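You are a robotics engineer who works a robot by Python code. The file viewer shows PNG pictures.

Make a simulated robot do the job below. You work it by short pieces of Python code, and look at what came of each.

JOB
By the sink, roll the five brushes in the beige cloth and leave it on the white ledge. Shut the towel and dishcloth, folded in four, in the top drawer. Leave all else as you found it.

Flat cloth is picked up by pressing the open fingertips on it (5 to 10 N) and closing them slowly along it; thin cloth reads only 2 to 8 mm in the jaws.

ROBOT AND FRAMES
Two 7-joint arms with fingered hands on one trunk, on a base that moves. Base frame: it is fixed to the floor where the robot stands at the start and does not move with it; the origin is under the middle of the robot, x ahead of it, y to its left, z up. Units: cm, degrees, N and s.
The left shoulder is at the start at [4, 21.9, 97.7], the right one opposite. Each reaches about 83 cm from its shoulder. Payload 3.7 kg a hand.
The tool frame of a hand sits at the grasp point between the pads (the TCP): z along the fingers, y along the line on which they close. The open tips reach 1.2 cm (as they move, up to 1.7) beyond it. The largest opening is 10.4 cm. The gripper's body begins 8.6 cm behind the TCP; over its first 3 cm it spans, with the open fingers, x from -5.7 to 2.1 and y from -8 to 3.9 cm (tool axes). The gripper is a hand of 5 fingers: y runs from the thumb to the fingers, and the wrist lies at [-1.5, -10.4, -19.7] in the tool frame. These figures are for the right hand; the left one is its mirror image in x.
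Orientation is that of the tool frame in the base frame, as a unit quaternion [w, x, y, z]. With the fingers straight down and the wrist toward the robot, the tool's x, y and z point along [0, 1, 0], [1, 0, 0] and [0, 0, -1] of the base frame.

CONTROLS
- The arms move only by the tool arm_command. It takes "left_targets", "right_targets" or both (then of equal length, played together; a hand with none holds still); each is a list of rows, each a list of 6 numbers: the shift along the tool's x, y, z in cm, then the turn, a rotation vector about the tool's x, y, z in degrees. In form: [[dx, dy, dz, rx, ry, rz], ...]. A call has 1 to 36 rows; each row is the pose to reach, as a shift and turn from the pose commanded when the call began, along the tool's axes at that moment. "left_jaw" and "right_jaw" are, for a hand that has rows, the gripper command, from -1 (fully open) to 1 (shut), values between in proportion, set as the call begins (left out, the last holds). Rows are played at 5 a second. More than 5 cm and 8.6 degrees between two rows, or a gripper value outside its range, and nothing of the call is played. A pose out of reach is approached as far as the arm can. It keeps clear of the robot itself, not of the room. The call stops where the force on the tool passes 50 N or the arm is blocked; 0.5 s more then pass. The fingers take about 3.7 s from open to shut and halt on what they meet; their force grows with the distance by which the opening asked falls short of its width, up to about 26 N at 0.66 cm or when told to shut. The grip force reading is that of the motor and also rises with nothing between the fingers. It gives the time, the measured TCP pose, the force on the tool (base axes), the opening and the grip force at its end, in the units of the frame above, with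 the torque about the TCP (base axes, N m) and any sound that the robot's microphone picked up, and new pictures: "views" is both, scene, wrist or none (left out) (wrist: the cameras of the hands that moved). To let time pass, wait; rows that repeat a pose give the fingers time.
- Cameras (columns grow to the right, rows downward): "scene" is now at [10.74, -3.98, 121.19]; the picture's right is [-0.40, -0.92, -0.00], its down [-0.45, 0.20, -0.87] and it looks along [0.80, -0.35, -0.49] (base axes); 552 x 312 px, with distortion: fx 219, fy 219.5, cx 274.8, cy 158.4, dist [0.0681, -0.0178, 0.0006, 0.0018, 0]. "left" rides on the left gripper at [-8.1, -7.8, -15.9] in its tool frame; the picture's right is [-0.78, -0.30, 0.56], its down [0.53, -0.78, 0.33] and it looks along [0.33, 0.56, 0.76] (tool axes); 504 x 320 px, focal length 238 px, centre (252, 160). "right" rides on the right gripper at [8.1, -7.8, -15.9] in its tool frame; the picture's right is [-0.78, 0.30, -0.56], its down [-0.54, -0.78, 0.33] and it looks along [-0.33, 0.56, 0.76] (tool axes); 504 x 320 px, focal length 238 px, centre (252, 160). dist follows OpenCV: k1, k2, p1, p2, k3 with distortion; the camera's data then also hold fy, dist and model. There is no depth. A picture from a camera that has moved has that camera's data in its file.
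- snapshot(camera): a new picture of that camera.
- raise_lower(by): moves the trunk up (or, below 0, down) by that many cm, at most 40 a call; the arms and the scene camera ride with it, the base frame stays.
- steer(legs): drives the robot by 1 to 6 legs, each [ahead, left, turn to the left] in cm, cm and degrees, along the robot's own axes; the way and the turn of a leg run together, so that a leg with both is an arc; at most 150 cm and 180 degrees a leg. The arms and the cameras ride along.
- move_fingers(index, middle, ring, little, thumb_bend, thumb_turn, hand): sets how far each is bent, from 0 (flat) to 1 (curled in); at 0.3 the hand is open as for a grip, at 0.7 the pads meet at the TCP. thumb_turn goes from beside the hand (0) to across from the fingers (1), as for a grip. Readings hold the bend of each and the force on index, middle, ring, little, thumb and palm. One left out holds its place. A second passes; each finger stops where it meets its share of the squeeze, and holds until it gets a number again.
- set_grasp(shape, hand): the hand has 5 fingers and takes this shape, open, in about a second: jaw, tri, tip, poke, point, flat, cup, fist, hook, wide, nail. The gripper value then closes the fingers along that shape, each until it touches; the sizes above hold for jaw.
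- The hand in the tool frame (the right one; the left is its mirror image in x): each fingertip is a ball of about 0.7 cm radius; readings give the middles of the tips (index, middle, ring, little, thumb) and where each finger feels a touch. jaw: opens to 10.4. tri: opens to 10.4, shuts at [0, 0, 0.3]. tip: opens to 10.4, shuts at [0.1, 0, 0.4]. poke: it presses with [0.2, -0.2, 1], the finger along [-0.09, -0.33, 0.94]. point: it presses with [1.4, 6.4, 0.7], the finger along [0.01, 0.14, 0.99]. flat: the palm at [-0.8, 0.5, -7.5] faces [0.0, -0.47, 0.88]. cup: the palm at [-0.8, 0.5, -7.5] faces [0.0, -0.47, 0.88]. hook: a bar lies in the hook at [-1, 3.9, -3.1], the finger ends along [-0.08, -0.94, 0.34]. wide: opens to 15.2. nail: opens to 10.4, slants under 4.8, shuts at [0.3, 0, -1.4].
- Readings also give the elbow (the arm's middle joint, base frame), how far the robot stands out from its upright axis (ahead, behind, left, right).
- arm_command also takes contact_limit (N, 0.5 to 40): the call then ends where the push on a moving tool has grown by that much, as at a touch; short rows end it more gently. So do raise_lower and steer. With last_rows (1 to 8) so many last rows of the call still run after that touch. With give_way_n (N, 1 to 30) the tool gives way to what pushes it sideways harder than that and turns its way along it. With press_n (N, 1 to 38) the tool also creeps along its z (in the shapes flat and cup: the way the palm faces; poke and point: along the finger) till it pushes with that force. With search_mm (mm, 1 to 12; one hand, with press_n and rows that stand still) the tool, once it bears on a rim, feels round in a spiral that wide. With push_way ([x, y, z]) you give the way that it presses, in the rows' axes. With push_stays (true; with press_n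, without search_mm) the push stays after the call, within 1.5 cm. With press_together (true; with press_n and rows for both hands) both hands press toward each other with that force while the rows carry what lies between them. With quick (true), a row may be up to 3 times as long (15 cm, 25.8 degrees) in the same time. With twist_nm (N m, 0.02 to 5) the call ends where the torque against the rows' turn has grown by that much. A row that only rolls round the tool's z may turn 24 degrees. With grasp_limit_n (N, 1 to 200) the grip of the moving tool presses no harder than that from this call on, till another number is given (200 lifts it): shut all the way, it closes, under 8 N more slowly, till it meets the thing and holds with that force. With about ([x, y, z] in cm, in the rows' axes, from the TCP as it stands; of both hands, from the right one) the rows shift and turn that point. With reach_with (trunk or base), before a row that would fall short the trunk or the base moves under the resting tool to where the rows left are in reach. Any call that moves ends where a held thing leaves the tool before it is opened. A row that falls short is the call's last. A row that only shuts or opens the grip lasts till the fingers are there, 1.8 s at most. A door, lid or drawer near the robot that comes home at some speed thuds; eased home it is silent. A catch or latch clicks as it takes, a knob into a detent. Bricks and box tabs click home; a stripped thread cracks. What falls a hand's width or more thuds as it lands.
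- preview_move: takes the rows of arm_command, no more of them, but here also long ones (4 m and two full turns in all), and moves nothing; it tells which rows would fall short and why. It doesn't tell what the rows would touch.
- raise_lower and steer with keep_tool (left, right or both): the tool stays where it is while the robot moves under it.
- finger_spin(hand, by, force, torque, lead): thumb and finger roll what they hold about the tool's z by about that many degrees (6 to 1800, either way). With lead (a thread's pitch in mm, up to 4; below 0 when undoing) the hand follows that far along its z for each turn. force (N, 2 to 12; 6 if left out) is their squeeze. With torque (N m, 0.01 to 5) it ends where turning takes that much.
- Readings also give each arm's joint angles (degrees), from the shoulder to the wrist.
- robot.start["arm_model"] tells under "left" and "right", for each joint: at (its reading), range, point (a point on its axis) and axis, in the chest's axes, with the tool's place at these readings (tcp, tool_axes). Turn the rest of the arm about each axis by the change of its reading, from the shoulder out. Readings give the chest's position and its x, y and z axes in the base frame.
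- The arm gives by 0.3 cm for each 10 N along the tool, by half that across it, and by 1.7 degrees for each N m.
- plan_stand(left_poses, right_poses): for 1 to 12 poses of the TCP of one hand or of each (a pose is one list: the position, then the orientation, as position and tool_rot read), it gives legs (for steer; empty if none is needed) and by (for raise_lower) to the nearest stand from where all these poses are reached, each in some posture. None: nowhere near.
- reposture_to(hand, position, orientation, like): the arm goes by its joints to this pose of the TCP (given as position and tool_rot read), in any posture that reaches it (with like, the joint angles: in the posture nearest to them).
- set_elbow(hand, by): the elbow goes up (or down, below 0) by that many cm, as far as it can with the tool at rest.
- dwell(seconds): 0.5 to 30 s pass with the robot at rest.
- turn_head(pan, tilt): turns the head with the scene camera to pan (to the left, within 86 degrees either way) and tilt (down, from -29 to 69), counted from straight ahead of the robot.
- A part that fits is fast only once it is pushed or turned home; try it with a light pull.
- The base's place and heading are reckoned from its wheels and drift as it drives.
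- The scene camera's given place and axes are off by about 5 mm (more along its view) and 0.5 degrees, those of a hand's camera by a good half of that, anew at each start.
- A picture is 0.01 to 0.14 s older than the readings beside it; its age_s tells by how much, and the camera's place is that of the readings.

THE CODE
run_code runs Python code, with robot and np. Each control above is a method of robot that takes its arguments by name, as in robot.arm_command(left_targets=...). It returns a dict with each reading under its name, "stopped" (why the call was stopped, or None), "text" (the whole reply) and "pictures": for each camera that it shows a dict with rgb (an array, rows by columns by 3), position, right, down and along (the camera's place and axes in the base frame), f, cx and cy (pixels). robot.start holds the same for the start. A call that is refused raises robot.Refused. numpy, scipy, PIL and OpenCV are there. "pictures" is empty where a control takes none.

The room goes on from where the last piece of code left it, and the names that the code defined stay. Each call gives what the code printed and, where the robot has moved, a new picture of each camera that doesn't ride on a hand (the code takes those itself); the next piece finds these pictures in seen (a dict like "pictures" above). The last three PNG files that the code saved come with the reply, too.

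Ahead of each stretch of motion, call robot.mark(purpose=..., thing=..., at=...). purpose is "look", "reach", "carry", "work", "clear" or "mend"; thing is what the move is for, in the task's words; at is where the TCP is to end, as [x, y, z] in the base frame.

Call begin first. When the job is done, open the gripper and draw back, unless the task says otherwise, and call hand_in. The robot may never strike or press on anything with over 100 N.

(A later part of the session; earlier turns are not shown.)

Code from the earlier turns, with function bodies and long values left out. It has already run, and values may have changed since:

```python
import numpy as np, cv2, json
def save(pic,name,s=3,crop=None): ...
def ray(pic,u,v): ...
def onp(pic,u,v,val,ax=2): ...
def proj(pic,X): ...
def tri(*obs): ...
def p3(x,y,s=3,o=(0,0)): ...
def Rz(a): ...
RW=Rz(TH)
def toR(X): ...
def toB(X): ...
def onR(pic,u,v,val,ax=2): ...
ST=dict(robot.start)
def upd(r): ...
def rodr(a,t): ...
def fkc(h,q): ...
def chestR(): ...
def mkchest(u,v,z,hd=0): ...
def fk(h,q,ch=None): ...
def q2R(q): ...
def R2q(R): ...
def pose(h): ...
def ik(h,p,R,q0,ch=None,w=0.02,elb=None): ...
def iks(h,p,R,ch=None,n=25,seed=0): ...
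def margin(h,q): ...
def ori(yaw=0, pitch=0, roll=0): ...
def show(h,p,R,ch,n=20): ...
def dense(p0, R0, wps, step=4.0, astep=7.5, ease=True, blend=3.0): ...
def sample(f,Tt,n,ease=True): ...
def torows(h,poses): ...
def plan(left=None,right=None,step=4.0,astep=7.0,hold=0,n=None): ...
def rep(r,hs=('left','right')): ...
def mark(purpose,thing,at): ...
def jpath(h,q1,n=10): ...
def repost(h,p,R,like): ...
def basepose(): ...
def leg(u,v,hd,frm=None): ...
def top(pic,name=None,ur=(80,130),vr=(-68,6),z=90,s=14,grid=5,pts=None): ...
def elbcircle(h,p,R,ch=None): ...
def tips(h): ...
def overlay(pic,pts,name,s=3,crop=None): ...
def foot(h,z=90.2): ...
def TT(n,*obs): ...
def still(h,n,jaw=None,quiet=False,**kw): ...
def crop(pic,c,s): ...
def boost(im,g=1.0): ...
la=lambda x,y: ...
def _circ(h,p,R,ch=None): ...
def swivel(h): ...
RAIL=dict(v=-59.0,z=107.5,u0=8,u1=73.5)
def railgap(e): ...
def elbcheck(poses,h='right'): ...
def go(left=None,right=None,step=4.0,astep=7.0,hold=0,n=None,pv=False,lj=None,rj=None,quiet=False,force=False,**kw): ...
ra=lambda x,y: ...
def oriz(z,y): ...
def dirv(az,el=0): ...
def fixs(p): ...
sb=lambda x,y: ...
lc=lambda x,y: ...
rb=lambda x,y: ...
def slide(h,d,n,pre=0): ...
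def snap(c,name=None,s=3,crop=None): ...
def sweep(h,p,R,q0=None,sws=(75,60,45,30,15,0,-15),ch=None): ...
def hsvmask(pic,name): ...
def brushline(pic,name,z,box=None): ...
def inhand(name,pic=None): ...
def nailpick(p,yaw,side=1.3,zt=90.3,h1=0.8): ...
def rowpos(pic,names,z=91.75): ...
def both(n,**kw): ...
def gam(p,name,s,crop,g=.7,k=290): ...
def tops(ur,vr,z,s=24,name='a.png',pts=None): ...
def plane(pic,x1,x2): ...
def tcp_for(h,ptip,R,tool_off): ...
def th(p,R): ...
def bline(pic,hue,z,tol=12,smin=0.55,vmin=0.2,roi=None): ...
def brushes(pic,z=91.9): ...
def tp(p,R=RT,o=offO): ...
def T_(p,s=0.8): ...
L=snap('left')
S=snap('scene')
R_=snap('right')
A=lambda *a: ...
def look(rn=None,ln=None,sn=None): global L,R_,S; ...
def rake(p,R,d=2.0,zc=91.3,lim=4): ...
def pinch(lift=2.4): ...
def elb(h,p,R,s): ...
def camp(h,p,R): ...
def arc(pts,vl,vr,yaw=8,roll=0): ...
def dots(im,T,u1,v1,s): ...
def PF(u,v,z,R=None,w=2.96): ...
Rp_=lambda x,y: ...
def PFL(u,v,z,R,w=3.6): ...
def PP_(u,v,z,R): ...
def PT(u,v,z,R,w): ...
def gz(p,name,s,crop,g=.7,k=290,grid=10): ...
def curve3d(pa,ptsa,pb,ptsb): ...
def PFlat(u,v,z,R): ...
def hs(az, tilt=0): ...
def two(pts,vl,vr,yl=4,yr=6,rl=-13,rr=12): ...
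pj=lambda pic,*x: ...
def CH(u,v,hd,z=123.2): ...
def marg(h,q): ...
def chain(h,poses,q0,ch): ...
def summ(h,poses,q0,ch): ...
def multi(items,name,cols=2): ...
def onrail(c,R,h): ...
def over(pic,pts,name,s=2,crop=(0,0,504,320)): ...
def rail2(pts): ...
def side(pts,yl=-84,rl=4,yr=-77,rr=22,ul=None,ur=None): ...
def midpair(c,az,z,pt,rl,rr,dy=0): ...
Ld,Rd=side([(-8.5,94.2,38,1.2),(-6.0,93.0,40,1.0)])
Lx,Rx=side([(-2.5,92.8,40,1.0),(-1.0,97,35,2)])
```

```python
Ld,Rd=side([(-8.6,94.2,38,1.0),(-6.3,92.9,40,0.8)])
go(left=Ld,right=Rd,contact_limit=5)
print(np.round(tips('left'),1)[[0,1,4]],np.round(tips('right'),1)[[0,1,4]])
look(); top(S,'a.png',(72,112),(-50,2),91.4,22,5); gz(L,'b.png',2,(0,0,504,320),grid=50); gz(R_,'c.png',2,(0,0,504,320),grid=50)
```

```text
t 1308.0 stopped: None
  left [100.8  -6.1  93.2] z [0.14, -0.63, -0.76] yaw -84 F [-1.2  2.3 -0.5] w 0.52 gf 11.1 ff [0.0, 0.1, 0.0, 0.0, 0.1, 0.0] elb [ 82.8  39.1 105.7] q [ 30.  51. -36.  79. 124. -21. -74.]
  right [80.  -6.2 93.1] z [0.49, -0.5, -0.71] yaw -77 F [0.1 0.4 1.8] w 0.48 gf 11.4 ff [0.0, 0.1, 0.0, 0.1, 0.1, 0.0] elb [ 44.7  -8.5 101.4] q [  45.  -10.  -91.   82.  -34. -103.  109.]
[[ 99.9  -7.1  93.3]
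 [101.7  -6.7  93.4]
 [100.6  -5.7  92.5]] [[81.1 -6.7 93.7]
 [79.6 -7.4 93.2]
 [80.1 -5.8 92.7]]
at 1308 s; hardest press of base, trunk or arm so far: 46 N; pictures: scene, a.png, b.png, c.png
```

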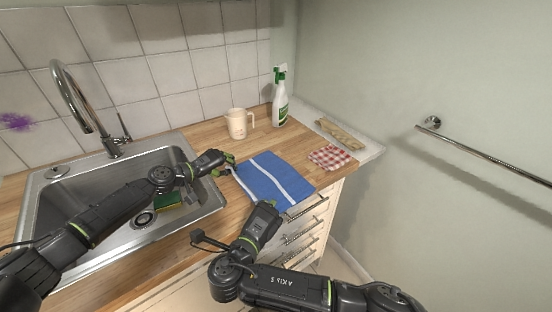

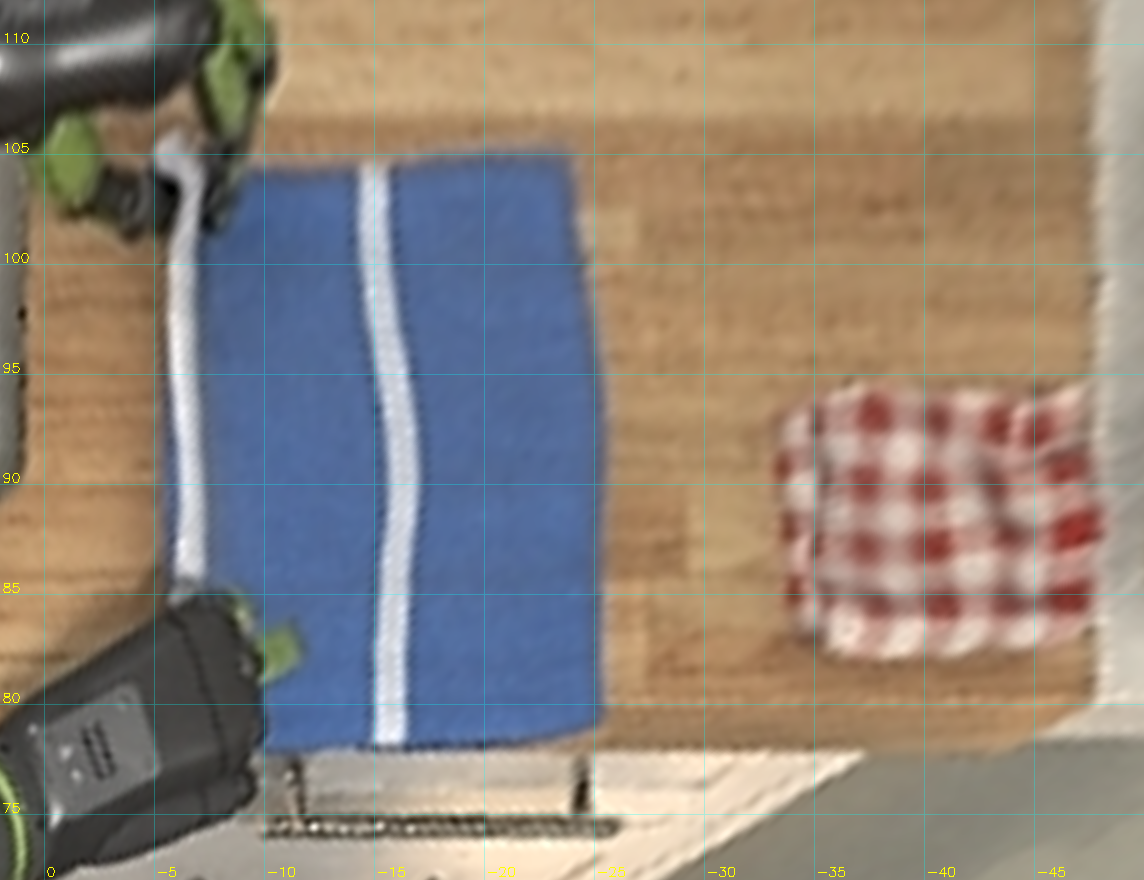

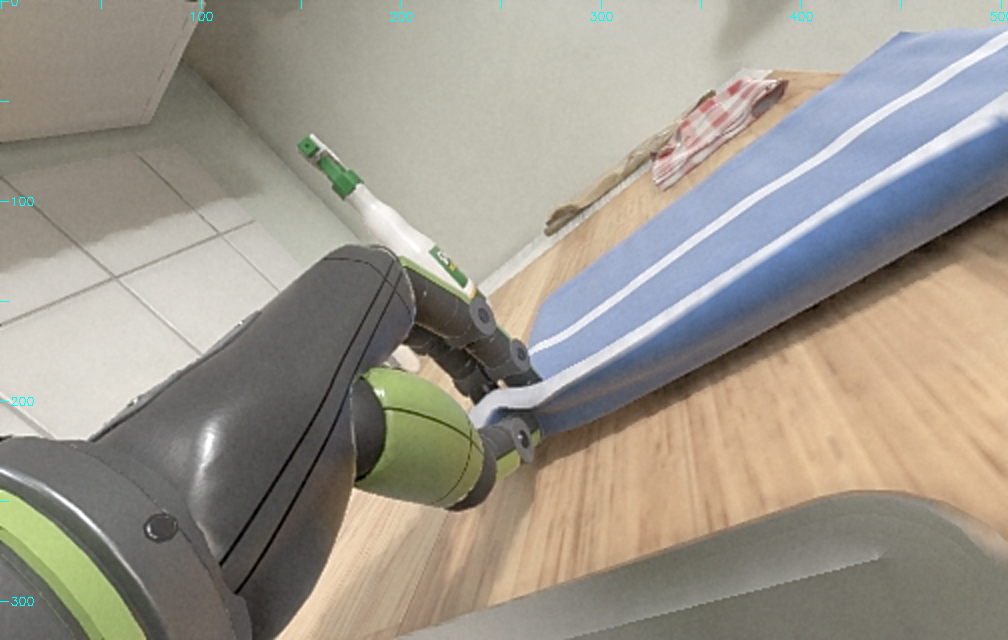

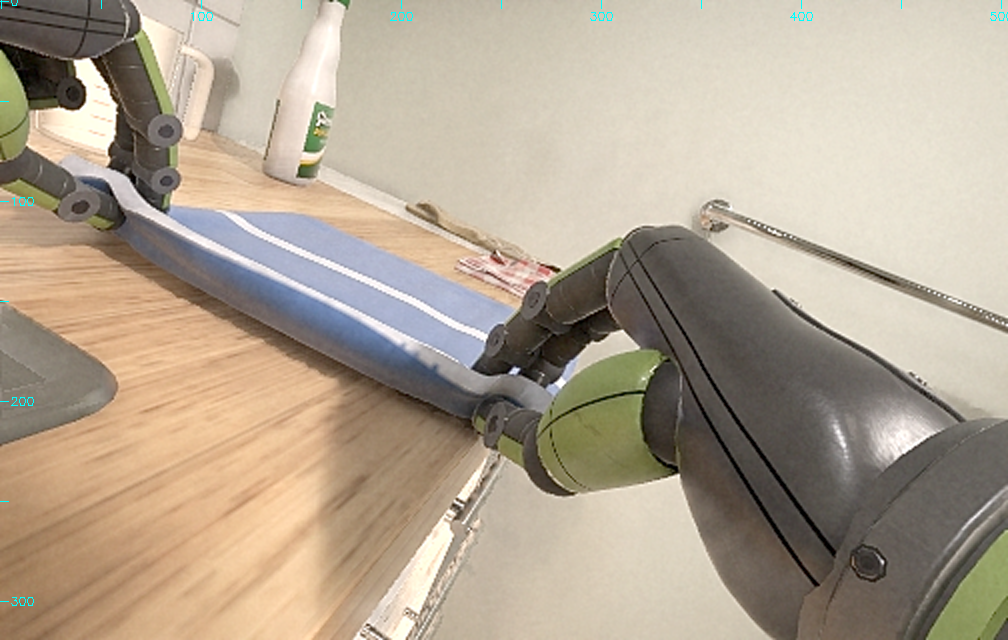

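```python
mark('clear','towel',A(79,-2,99))
r=upd(robot.arm_command(left_targets=[[0]*6]*2,right_targets=[[0]*6]*2,left_jaw=0.55,right_jaw=0.55)); rep(r,['left','right'])
Lx,Rx=side([(-4.3,93.1,40,0.7),(-2.4,93.8,38,1.0),(-1.8,98,30,2)])
go(left=Lx,right=Rx)
look(); top(S,'a.png',(72,112),(-50,2),91.4,22,5); gz(L,'b.png',2,(0,0,504,320),grid=50); gz(R_,'c.png',2,(0,0,504,320),grid=50)
```

```text
t 1309.3 stopped: None
  left [100.8  -6.1  93.2] z [0.14, -0.63, -0.76] yaw -84 F [-0.8  2.2 -0.5] w 2.46 gf 0.0 ff [0.1, 0.1, 0.0, 0.0, 0.0, 0.1] elb [ 82.8  39.1 105.7] q [ 30.  51. -36.  79. 124. -21. -74.]
  right [80.  -6.2 93.2] z [0.5, -0.5, -0.71] yaw -77 F [-0.5  0.5  4.2] w 2.34 gf 0.1 ff [0.0, 0.0, 0.0, 0.0, 2.5, 0.0] elb [ 44.8  -8.5 101.4] q [  45.  -10.  -91.   82.  -34. -103.  109.]
t 1312.2 stopped: None
  left [100.8  -1.7  98.3] z [0.12, -0.49, -0.86] yaw -84 F [-1.   1.8 -0.6] w 2.46 gf 0.0 ff [0.0, 0.0, 0.1, 0.1, 0.0, 0.0] elb [ 85.7  43.2 114.6] q [ 46.  68. -56.  91. 111. -20. -44.]
  right [80.  -1.6 98.2] z [0.47, -0.37, -0.8] yaw -77 F [-0.3  0.6  0.9] w 2.3 gf 0.1 ff [0.0, 0.0, 0.1, 0.0, 0.0, 0.0] elb [ 46.5  -6.  102. ] q [  45.  -16.  -83.   89.  -30. -109.  100.]
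at 1312 s; hardest press of base, trunk or arm so far: 46 N; pictures: scene, a.png, b.png, c.png
```

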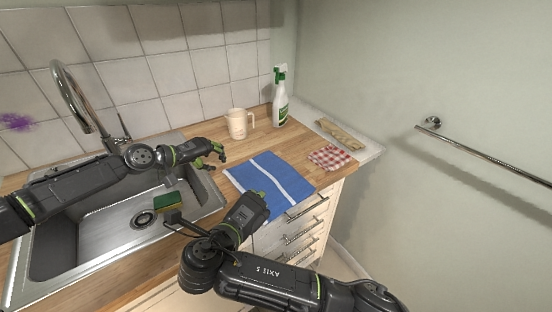

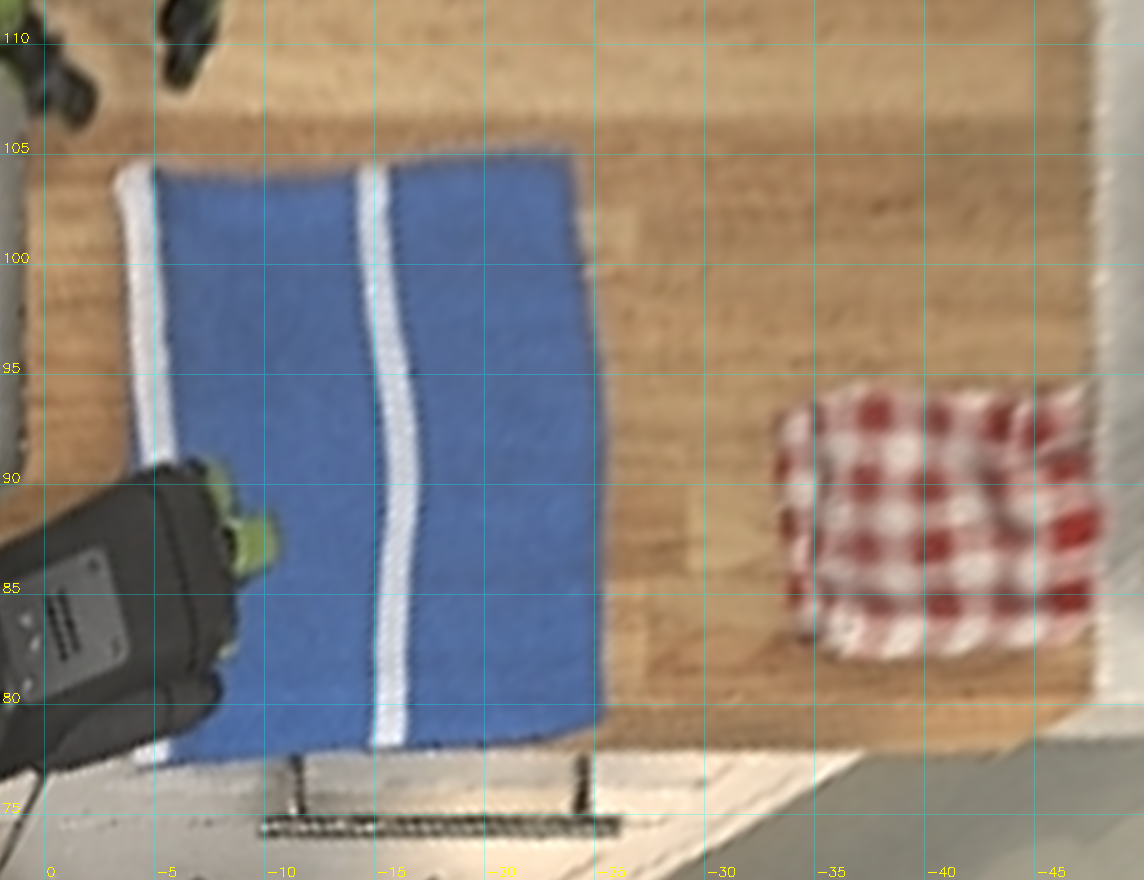

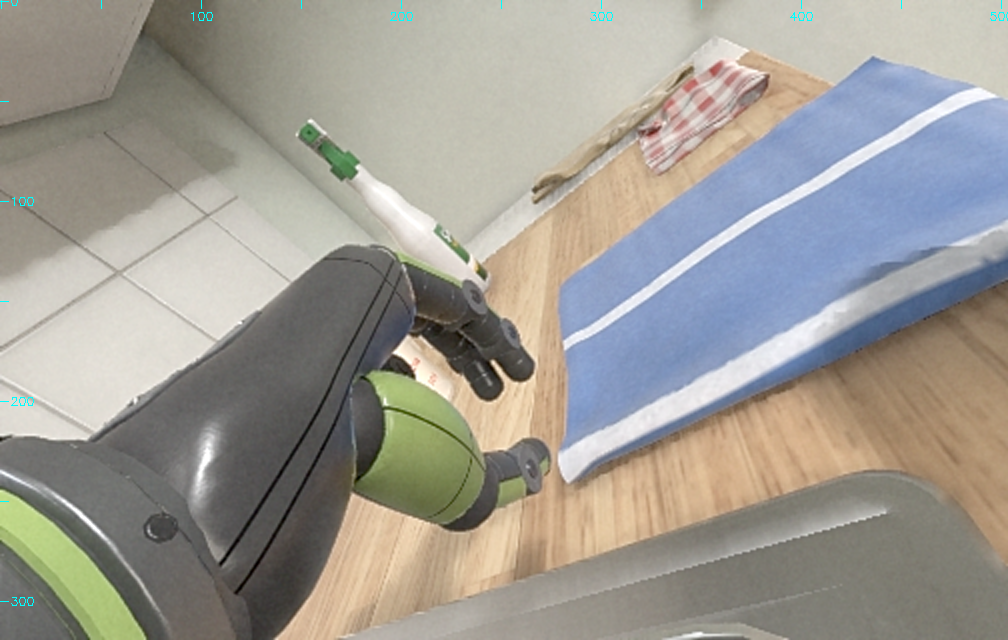

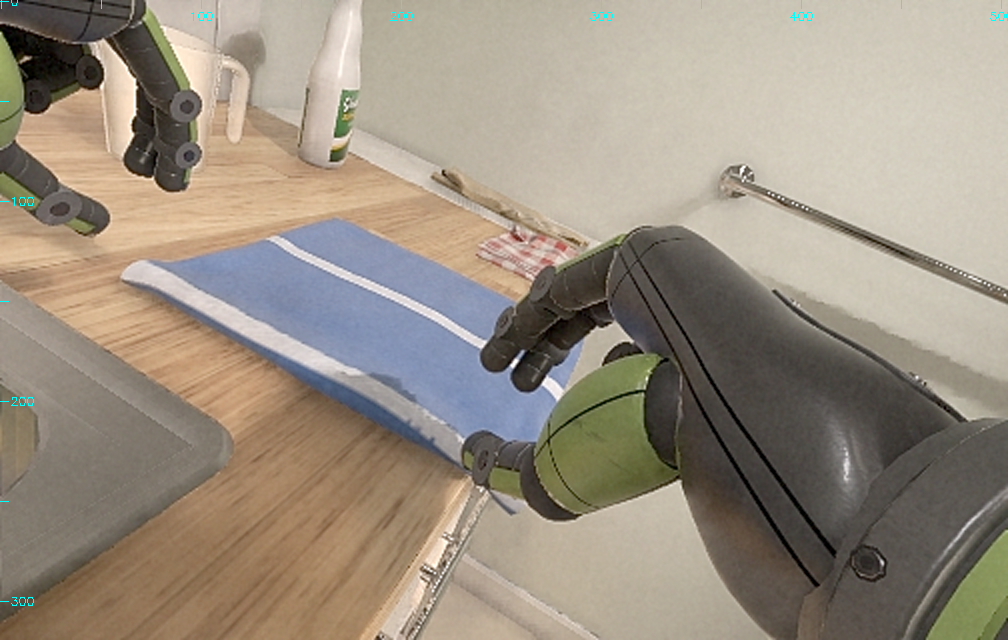

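```python
def pl7(p,R): return [float(x) for x in toB(p)]+list(R2q(RW@R))
def foldposes(vl=-7,vr=-23,yl=0,yr=0,rl=-13,rr=12,pe=-15):
    return two([(79.6,91.3,46,2),(82,98,35,2),(90,103,15,2),(98,99,-5,2),(102,93.6,pe,2),(106,94,pe,2)],vl,vr,yl,yr,rl,rr)
Lw,Rw=foldposes()
r=robot.plan_stand(left_poses=[pl7(p,R) for p,R,s in Lw],right_poses=[pl7(p,R) for p,R,s in Rw]); print(r['text'][:600])
for st in [(42,2,0),(42,2,-10),(44,0,0),(40,0,-10),(42,5,-15),(44,4,-12),(42,-4,0)]:
    ch=CH(*st); o=[]
    for h,W,q0 in(('left',Lw,np.array([60,30,-70,130,30,-70,70.])),('right',Rw,np.array([40,60,-50,135,30,-50,60.]))):
        e,m,oo=summ(h,[(p,R) for p,R,s in W],q0,ch)
        w=_circ(h,W[0][0],W[0][1],ch)[4]; wl=ch[1].T@(w-ch[0])
        o.append((h,round(e,1),round(m),np.round(wl),round(np.linalg.norm(_circ(h,W[-1][0],W[-1][1],ch)[4]-_circ(h,W[-1][0],W[-1][1],ch)[5]),1)))
    g=[]
    for s in (40,60,75,90):
        c0,rr,dn,out,w,sh=_circ('right',Rw[0][0],Rw[0][1],ch); e=c0+rr*(dn*np.cos(np.radians(s))+out*np.sin(np.radians(s))); g.append(round(railgap(e),1))
    print(st,o,g)
```

```text
legs: [[45.0, -30.0, 0.0], [0.0, 0.0, 60.0]]
by: 0.0
(42, 2, 0) [('left', 0.0, 6, array([ 16.,  -3., -26.]), np.float64(60.6)), ('right', 0.0, 3, array([ 16., -31., -26.]), np.float64(56.0))] [np.float64(24.5), np.float64(15.4), np.float64(9.5), np.float64(5.1)]
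(42, 2, -10) [('left', 0.0, 8, array([ 17.,  -0., -26.]), np.float64(56.8)), ('right', 0.0, 8, array([ 21., -27., -26.]), np.float64(59.7))] [np.float64(21.3), np.float64(12.6), np.float64(7.1), np.float64(3.5)]
(44, 0, 0) [('left', 0.0, 13, array([ 14.,  -1., -26.]), np.float64(58.0)), ('right', 1.5, 2, array([ 14., -29., -26.]), np.float64(53.8))] [np.float64(22.7), np.float64(13.7), np.float64(7.7), np.float64(3.3)]
(40, 0, -10) [('left', 0.0, 12, array([ 18.,   2., -26.]), np.float64(57.8)), ('right', 0.3, 6, array([ 23., -25., -26.]), np.float64(61.5))] [np.float64(17.8), np.float64(9.5), np.float64(4.4), np.float64(1.4)]
(42, 5, -15) [('left', 0.0, 4, array([ 17.,  -1., -26.]), np.float64(56.2)), ('right', 0.8, 6, array([ 24., -28., -26.]), np.float64(62.1))] [np.float64(24.3), np.float64(15.7), np.float64(10.2), np.float64(6.5)]
(44, 4, -12) [('left', 0.0, 3, array([ 15.,  -2., -26.]), np.float64(55.2)), ('right', 0.0, 8, array([ 21., -29., -26.]), np.float64(58.9))] [np.float64(24.8), np.float64(16.0), np.float64(10.2), np.float64(6.0)]
(42, -4, 0) [('left', 0.0, 14, array([ 16.,   3., -26.]), np.float64(58.4)), ('right', 1.1, 2, array([ 16., -25., -26.]), np.float64(55.4))] [np.float64(13.2), np.float64(5.3), np.float64(0.6), np.float64(-2.0)]
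at 1312 s; hardest press of base, trunk or arm so far: 46 N; pictures: scene
```

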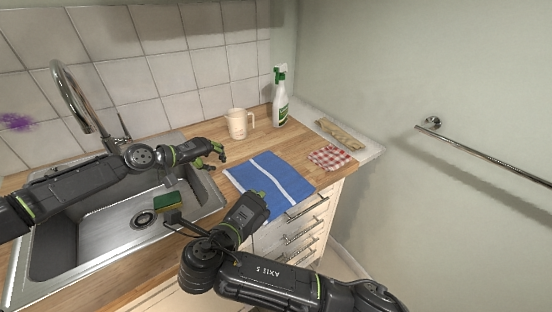

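```python
def remap(W,st):
    b=basepose(); M=Rz(np.radians(b[2]-st[2]))
    return [(A(b[0],b[1],0)+M@(w[0]-A(st[0],st[1],0)),M@w[1],*w[2:]) for w in W]
def pvlong(Lw=None,Rw=None):
    a={}
    if Lw is not None: a['left_targets']=torows('left',[(w[0],w[1]) for w in Lw])
    if Rw is not None: a['right_targets']=torows('right',[(w[0],w[1]) for w in Rw])
    r=robot.preview_move(**a); return r['text'].split('\ntime_s')[0][:700]
for st in [(42,1,-5),(41,0,-3),(42,2,-10)]:
    Lw,Rw=foldposes(yl=-10,yr=4,rl=-10,rr=10)
    Lp,Rp=two([(77,103,40,4)],-7,-23,-10,4,-10,10)
    lift=lambda h:(pose(h)[0]+A(0,-2,6),pose(h)[1])
    print(st,pvlong([lift('left')]+remap(Lp+Lw,st),[lift('right')]+remap(Rp+Rw,st)))
for a,b in zip(Lw,Rw): print(np.round(np.linalg.norm(camp('left',*a[:2])-camp('right',*b[:2])),1),end=' ')
```

```text
(42, 1, -5) right hand would fall short: row 2, 3 (row 2: joint 4 at its end (1 is at the shoulder); short by 16.0 cm and 14.0 degrees; another posture of the arm reaches the last pose; with reach_with the robot looks for a place from which the rows are in reach)
left fingertips at the last pose, as now bent (base frame): [[73.8, -42.9, 93.6], [75.3, -42.0, 93.4], [77.1, -39.9, 99.4], [78.2, -39.3, 99.8], [72.8, -39.2, 94.5]]
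right fingertips at the last pose, as now bent (base frame): [[63.2, -51.7, 93.5], [61.9, -52.8, 93.2], [59.2, -53.8, 99.2], [58.3, -54.6, 99.7], [60.0, -49.5, 94.5]]
(41, 0, -3) right hand would fall short: row 2, 3 (row 2: joint 4 at its end (1 is at the shoulder); short by 15.8 cm and 14.0 degrees; another posture of the arm reaches the last pose; with reach_with the robot looks for a place from which the rows are in reach)
left fingertips at the last pose, as now bent (base frame): [[73.1, -44.3, 93.6], [74.7, -43.4, 93.4], [76.6, -41.3, 99.4], [77.7, -40.8, 99.8], [72.3, -40.6, 94.5]]
right fingertips at the last pose, as now bent (base frame): [[62.3, -52.6, 93.5], [60.9, -53.7, 93.2], [58.2, -54.6, 99.2], [57.3, -55.4, 99.7], [59.2, -50.3, 94.5]]
(42, 2, -10) right hand would fall short: row 2, 3 (row 2: joint 4 at its end (1 is at the shoulder); short by 13.2 cm and 15.0 degrees; another posture of the arm reaches the last pose; with reach_with the robot looks for a place from which the rows are in reach)
left fingertips at the last pose, as now bent (base frame): [[77.9, -40.5, 93.6], [79.4, -39.5, 93.4], [81.0, -37.2, 99.4], [82.0, -36.5, 99.8], [76.7, -36.9, 94.5]]
right fingertips at the last pose, as now bent (base frame): [[68.1, -50.1, 93.5], [66.9, -51.4, 93.2], [64.3, -52.5, 99.2], [63.5, -53.5, 99.7], [64.8, -48.2, 94.5]]
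10.2 9.8 8.7 7.3 6.5 6.5
at 1312 s; hardest press of base, trunk or arm so far: 46 N; pictures: scene
```

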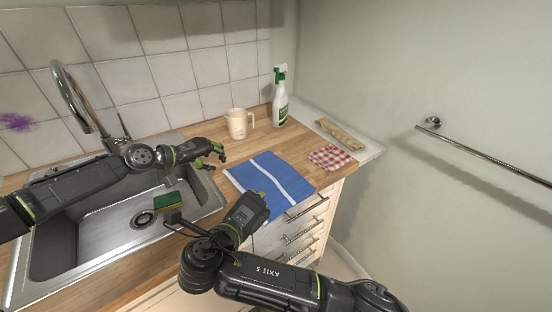

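```python
for st in [(40,2,-11),(39,1,-9),(41,3,-12)]:
    Lw,Rw=foldposes(yl=-8,yr=2,rl=-12,rr=12,pe=-8)
    Lp,Rp=two([(77.5,98,42,4)],-7,-23,-8,2,-12,12)
    lift=lambda h:(pose(h)[0]+A(-3,-2,2),pose(h)[1])
    print(st,pvlong([lift('left')]+remap(Lp+Lw,st),[lift('right')]+remap(Rp+Rw,st)).split('\n')[0])
for a,b in zip(Lw,Rw): print(np.round(np.linalg.norm(camp('left',*a[:2])-camp('right',*b[:2])),1),end=' ')
print(remap(Lp,(40,2,-11))[0][0],remap(Rp,(40,2,-11))[0][0])
```

```text
(40, 2, -11) every row is in reach
(39, 1, -9) every row is in reach
(41, 3, -12) every row is in reach
10.1 9.8 9.1 8.1 7.9 7.9 [62.2 -9.3 98.3] [ 52.4 -22.2  98.3]
at 1312 s; hardest press of base, trunk or arm so far: 46 N; pictures: scene
```

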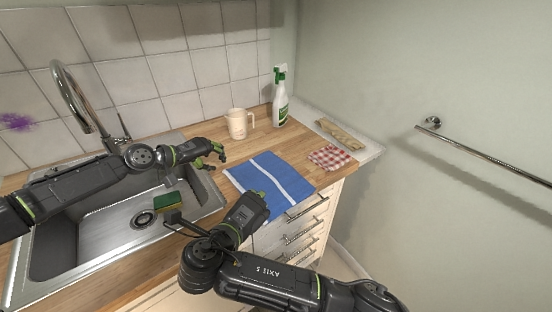

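```python
STD=(40,2,-11)
mark('reach','towel',A(77.5,-23,98))
a=remap(Lp,STD)[0]; b=remap(Rp,STD)[0]
ml=(A(86,-3,101),ori(-68,34,-3),4); mr=(A(70,-10,101),ori(-62,36,17),4)
go(left=[ml,a],right=[mr,b],lj=0.1,rj=0.1)
l1=leg(*STD); print(l1)
r=upd(robot.steer(legs=[l1])); print(r['stopped'],basepose(),ST['stands out'])
r=upd(robot.turn_head(pan=-8,tilt=44)); look()
print(pose('left')[0],pose('right')[0])
gz(S,'a.png',2.5,(0,0,552,312),grid=50); tops((72,110),(-36,4),91.4,15,'b.png')
```

```text
t 1315.8 stopped: None
  left [62.2 -9.3 98.2] z [0.31, -0.61, -0.73] yaw -45 F [-1.4  1.8 -0.4] w 4.64 gf 0.0 ff [0.0, 0.0, 0.0, 0.1, 0.0, 0.0] elb [60.9 33.6 91.7] q [  0.  10. -59. 130. -55. -68.  59.]
  right [ 52.6 -22.3  98.2] z [0.66, -0.2, -0.72] yaw -35 F [-0.9 -0.2  1.1] w 4.42 gf 0.1 ff [0.1, 0.0, 0.0, 0.1, 0.0, 0.0] elb [  6.6 -22.6 116.4] q [ 45.  76. -88. 136. -46. -44. 117.]
[11.05, -15.18, 37.2]
None (np.float64(41.006301043062244), np.float64(2.218169237401028), np.float64(-11.3)) [46.0, 29.0, 34.0, 59.0]
[77.5 -7.2 98.2] [ 77.6 -23.4  98.2]
at 1319 s; hardest press of base, trunk or arm so far: 46 N; pictures: scene, a.png, b.png
```

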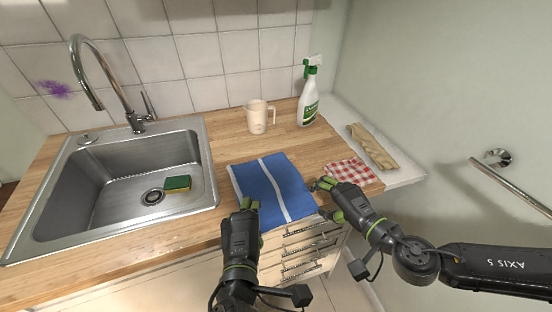

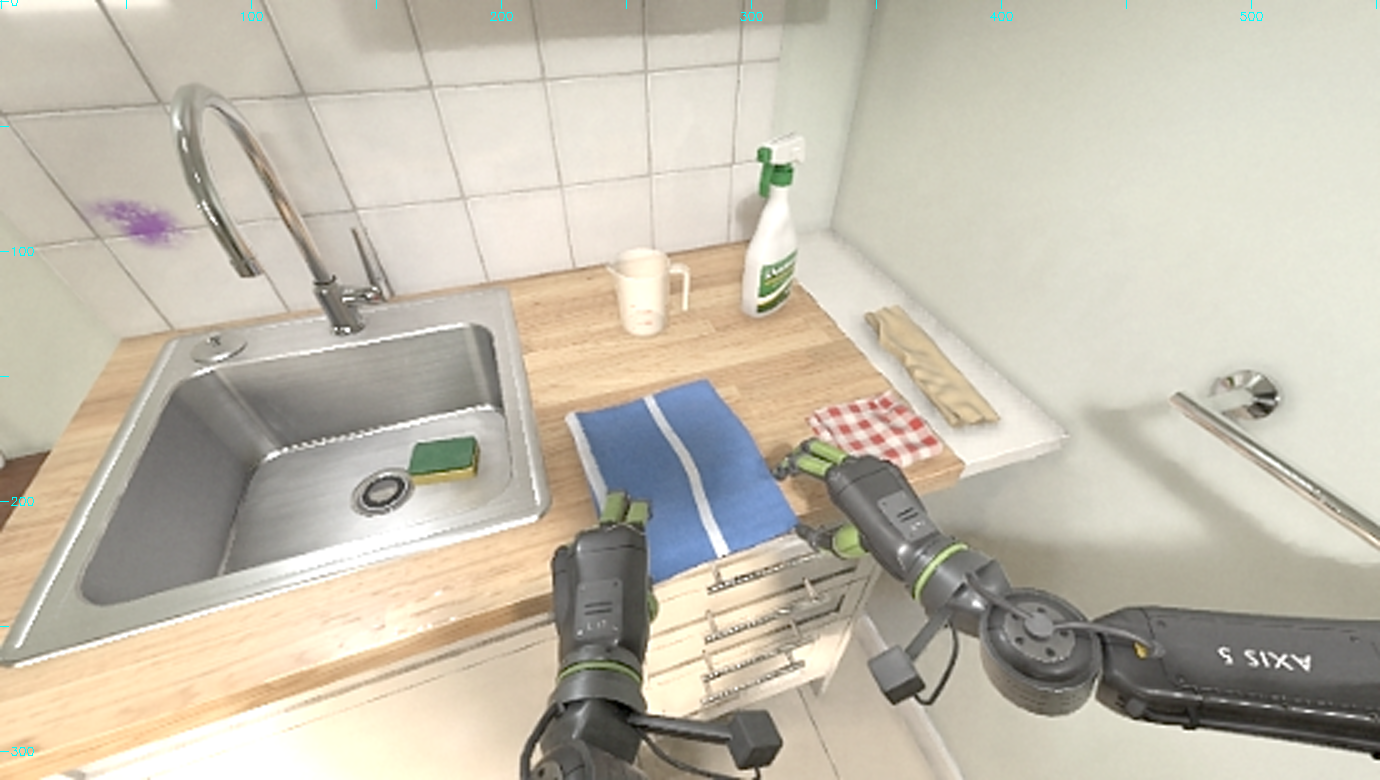

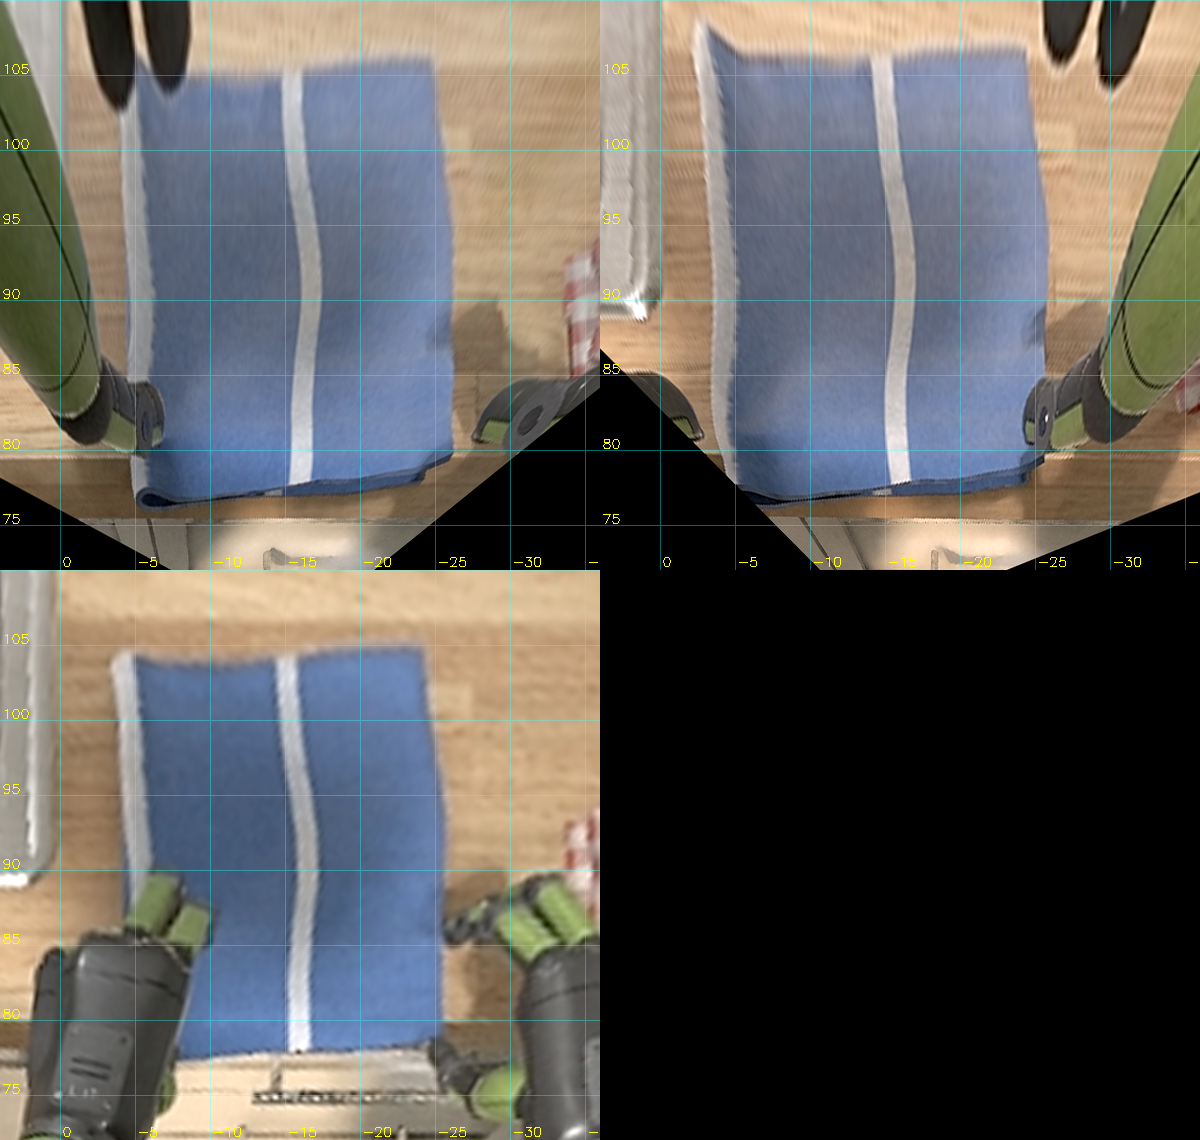

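```python
print(toR(ST['left_elbow']),toR(ST['right_elbow']),ST['left_joint angles'],ST['right_joint angles'],swivel('right'),swivel('left'))
gz(L,'a.png',4,(230,130,504,320),grid=20); gz(R_,'b.png',4,(0,130,274,320),grid=20); gz(S,'c.png',9,(215,165,345,255))
```

```text
[50.7 26.4 91.7] [ 41.  -51.3 116.4] [0.3, 10.1, -59.1, 130.4, -55.3, -67.9, 58.9] [44.8, 76.1, -88.5, 136.5, -45.8, -44.1, 117.3] 101.86256430254994 7.411100898752037
at 1319 s; hardest press of base, trunk or arm so far: 46 N; pictures: a.png, b.png, c.png
```

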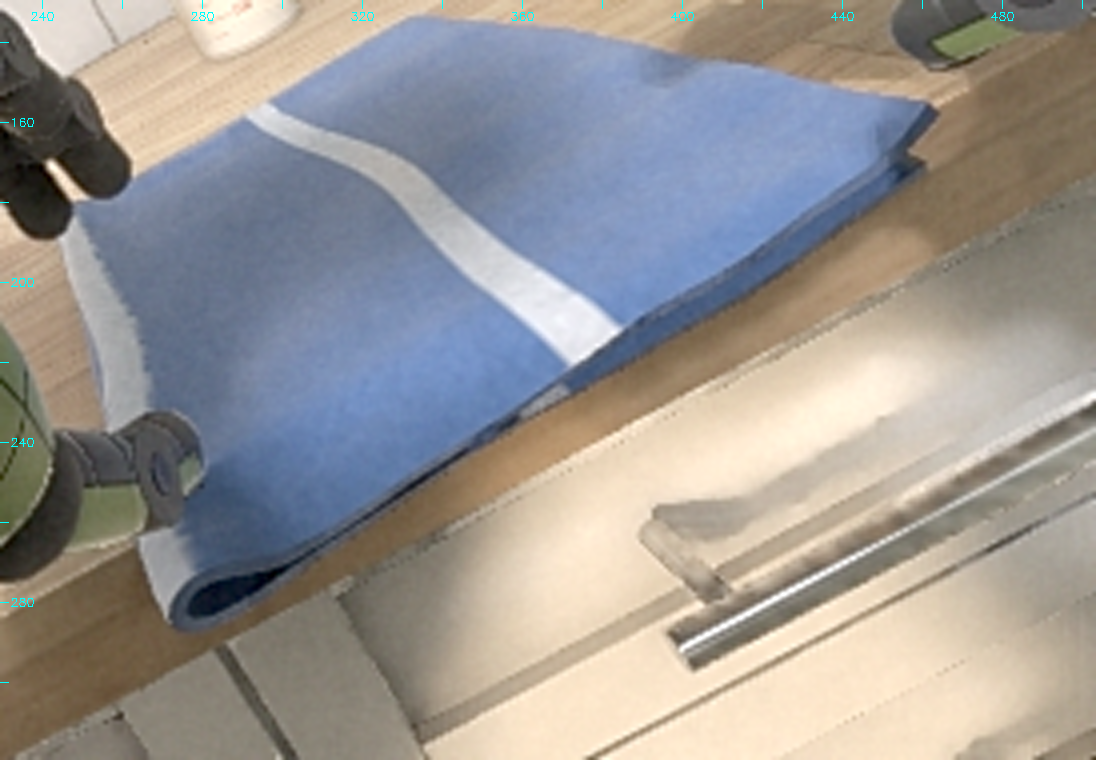

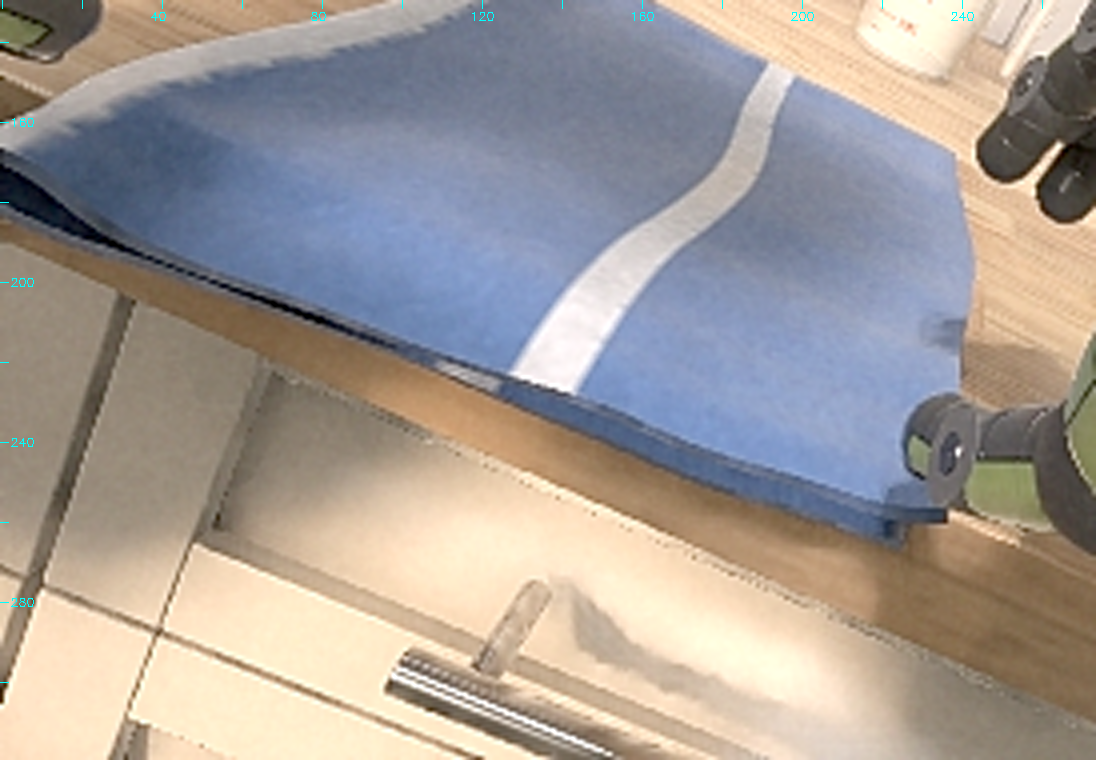

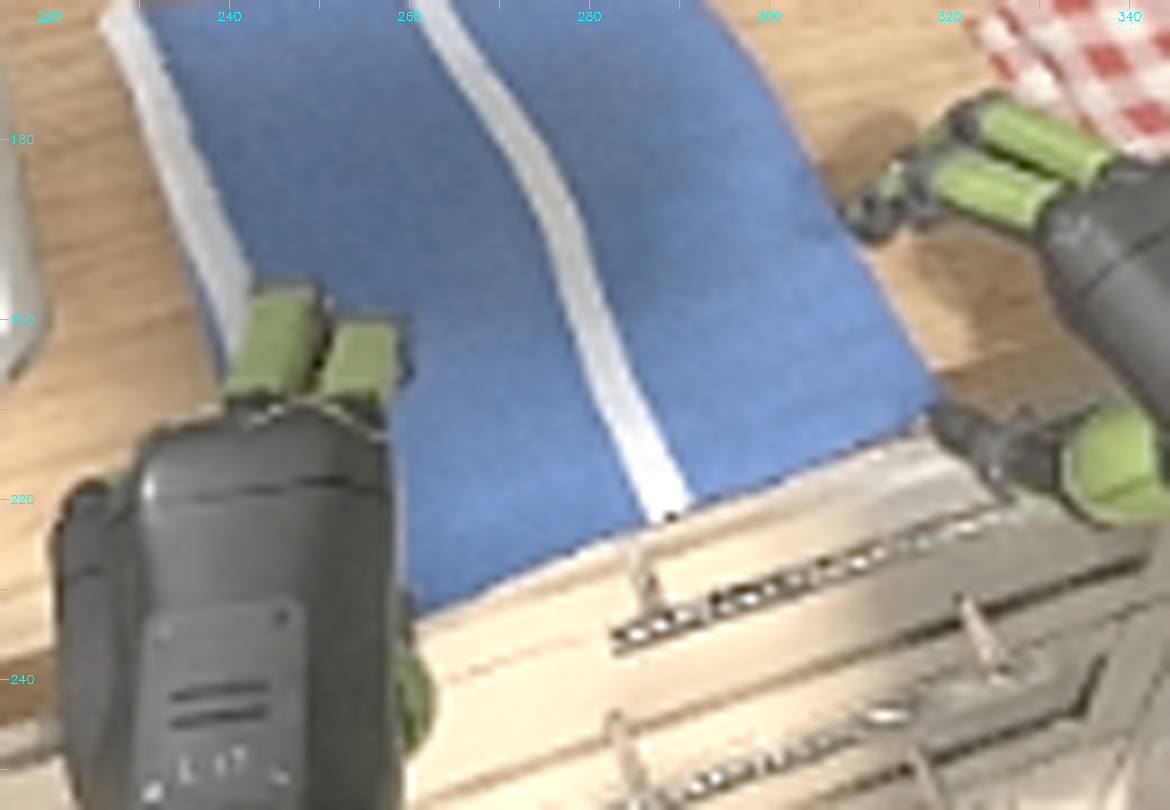

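```python
TT('stripe L',(L,372,221),(R_,127.5,222.5),(S,287,222.5))
TT('stripe R',(L,384.5,211.3),(R_,143.5,227.5),(S,291.5,220.5))
TT('top corner',(L,463.3,157.3),(R_,236,260))
TT('under corner',(L,461,170.5),(R_,224,266.5))
TT('under stripe',(L,360,234),(R_,109,221.5))
print('loop',[np.round(onR(L,277,286,z),1) for z in (90,90.5,91)])
print('counter top edge',onR(L,245,272,91),onR(L,490,145,91),onR(R_,250,262.5,91),'low edge',onR(L,400,230,87),onR(R_,200,278,87))
TT('handle end',(L,400,292),(R_,99,297),(S,283,235.5))
TT('post1',(L,392.5,261),(R_,133.5,277))
TT('door/drawer gap top',(L,284.5,291.5),(R_,31,204))
RAIL.update(v=-58.3,z=107.3,u0=11,u1=74); WALL=-64.5
Lw,Rw=foldposes(yl=-8,yr=2,rl=-12,rr=12,pe=-8)
for P in [pose('right')]+[w[:2] for w in Rw[:3]]:
    print([ (s,round(railgap(elb('right',P[0],P[1],s)[0]),1)) for s in (30,45,60,75,90,102,115)])
```

```text
stripe L [ 78.  -15.4  91.2] [0.03, 0.03, 0.01]
stripe R [ 78.1 -16.7  91.4] [0.02, 0.01, 0.03]
top corner [ 78.7 -25.4  91.8] [0.06, 0.06]
under corner [ 78.5 -24.7  90.9] [0.09, 0.09]
under stripe [ 78.2 -13.9  90.5] [0.01, 0.01]
loop [array([77.9, -5. , 90. ]), array([77.4, -5.2, 90.5]), array([76.8, -5.3, 91. ])]
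counter top edge [80.6 -2.4 91. ] [ 79.7 -28.9  91. ] [ 80.3 -27.3  91. ] low edge [ 80.2 -18.2  87. ] [ 80.2 -23.6  87. ]
handle end [ 80.1 -15.4  80.1] [0.13, 0.06, 0.1]
post1 [ 83.4 -17.3  80.6] [0.02, 0.02]
door/drawer gap top [83.6 -4.1 84. ] [0.05, 0.05]
[(30, np.float64(23.4)), (45, np.float64(16.3)), (60, np.float64(9.5)), (75, np.float64(4.1)), (90, np.float64(2.4)), (102, np.float64(4.2)), (115, np.float64(5.7))]
[(30, np.float64(24.4)), (45, np.float64(17.7)), (60, np.float64(11.4)), (75, np.float64(6.0)), (90, np.float64(2.6)), (102, np.float64(2.3)), (115, np.float64(4.1))]
[(30, np.float64(20.7)), (45, np.float64(13.7)), (60, np.float64(7.2)), (75, np.float64(2.7)), (90, np.float64(3.0)), (102, np.float64(6.0)), (115, np.float64(6.7))]
[(30, np.float64(15.8)), (45, np.float64(9.9)), (60, np.float64(5.6)), (75, np.float64(5.2)), (90, np.float64(8.2)), (102, np.float64(8.6)), (115, np.float64(10.1))]
at 1319 s; hardest press of base, trunk or arm so far: 46 N; pictures: none, as the robot has not moved
```

```python
Rl=ori(-7,46,-13); Rr=ori(2,46,13); VL,VR=-7.2,-22.5
def th2(u,z,w,st): return (PT(u,VL,z,Rl,w),Rl,st),(PT(u,VR,z,Rr,w),Rr,st)
W=[th2(75.2,93,4.5,2),th2(75.4,89.2,4.5,1.5),th2(79.0,89.0,4.5,1.0)]
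mark('reach','towel',W[-1][1][0])
go(left=[w[0] for w in W],right=[w[1] for w in W],contact_limit=4)
print(np.round(tips('left'),1)[[0,1,4]],np.round(tips('right'),1)[[0,1,4]])
look(); gz(L,'a.png',4,(170,110,444,300),grid=20); gz(R_,'b.png',4,(60,110,334,300),grid=20)
```

```text
t 1324.2 stopped: None
  left [80.9 -7.3 91.4] z [0.67, -0.31, -0.68] yaw -7 F [-2.4  1.1 -0.2] w 4.64 gf 0.0 ff [0.1, 0.0, 0.0, 0.0, 0.0, 0.1] elb [51.3 28.5 92. ] q [  1.  14. -57. 116. -65. -57.  78.]
  right [ 81.  -22.5  91.3] z [0.69, 0.25, -0.68] yaw 2 F [-1.4 -0.8  1.4] w 4.42 gf 0.0 ff [0.1, 0.0, 0.0, 0.0, 0.0, 0.0] elb [ 44.3 -49.3 110.9] q [ 38.  64. -88. 120. -64. -44. 130.]
[[83.1 -8.5 93.4]
 [83.3 -6.9 93.2]
 [78.9 -7.2 89. ]] [[ 83.2 -21.4  93.3]
 [ 83.6 -23.2  93. ]
 [ 79.  -22.4  88.8]]
at 1324 s; hardest press of base, trunk or arm so far: 46 N; pictures: scene, a.png, b.png
```

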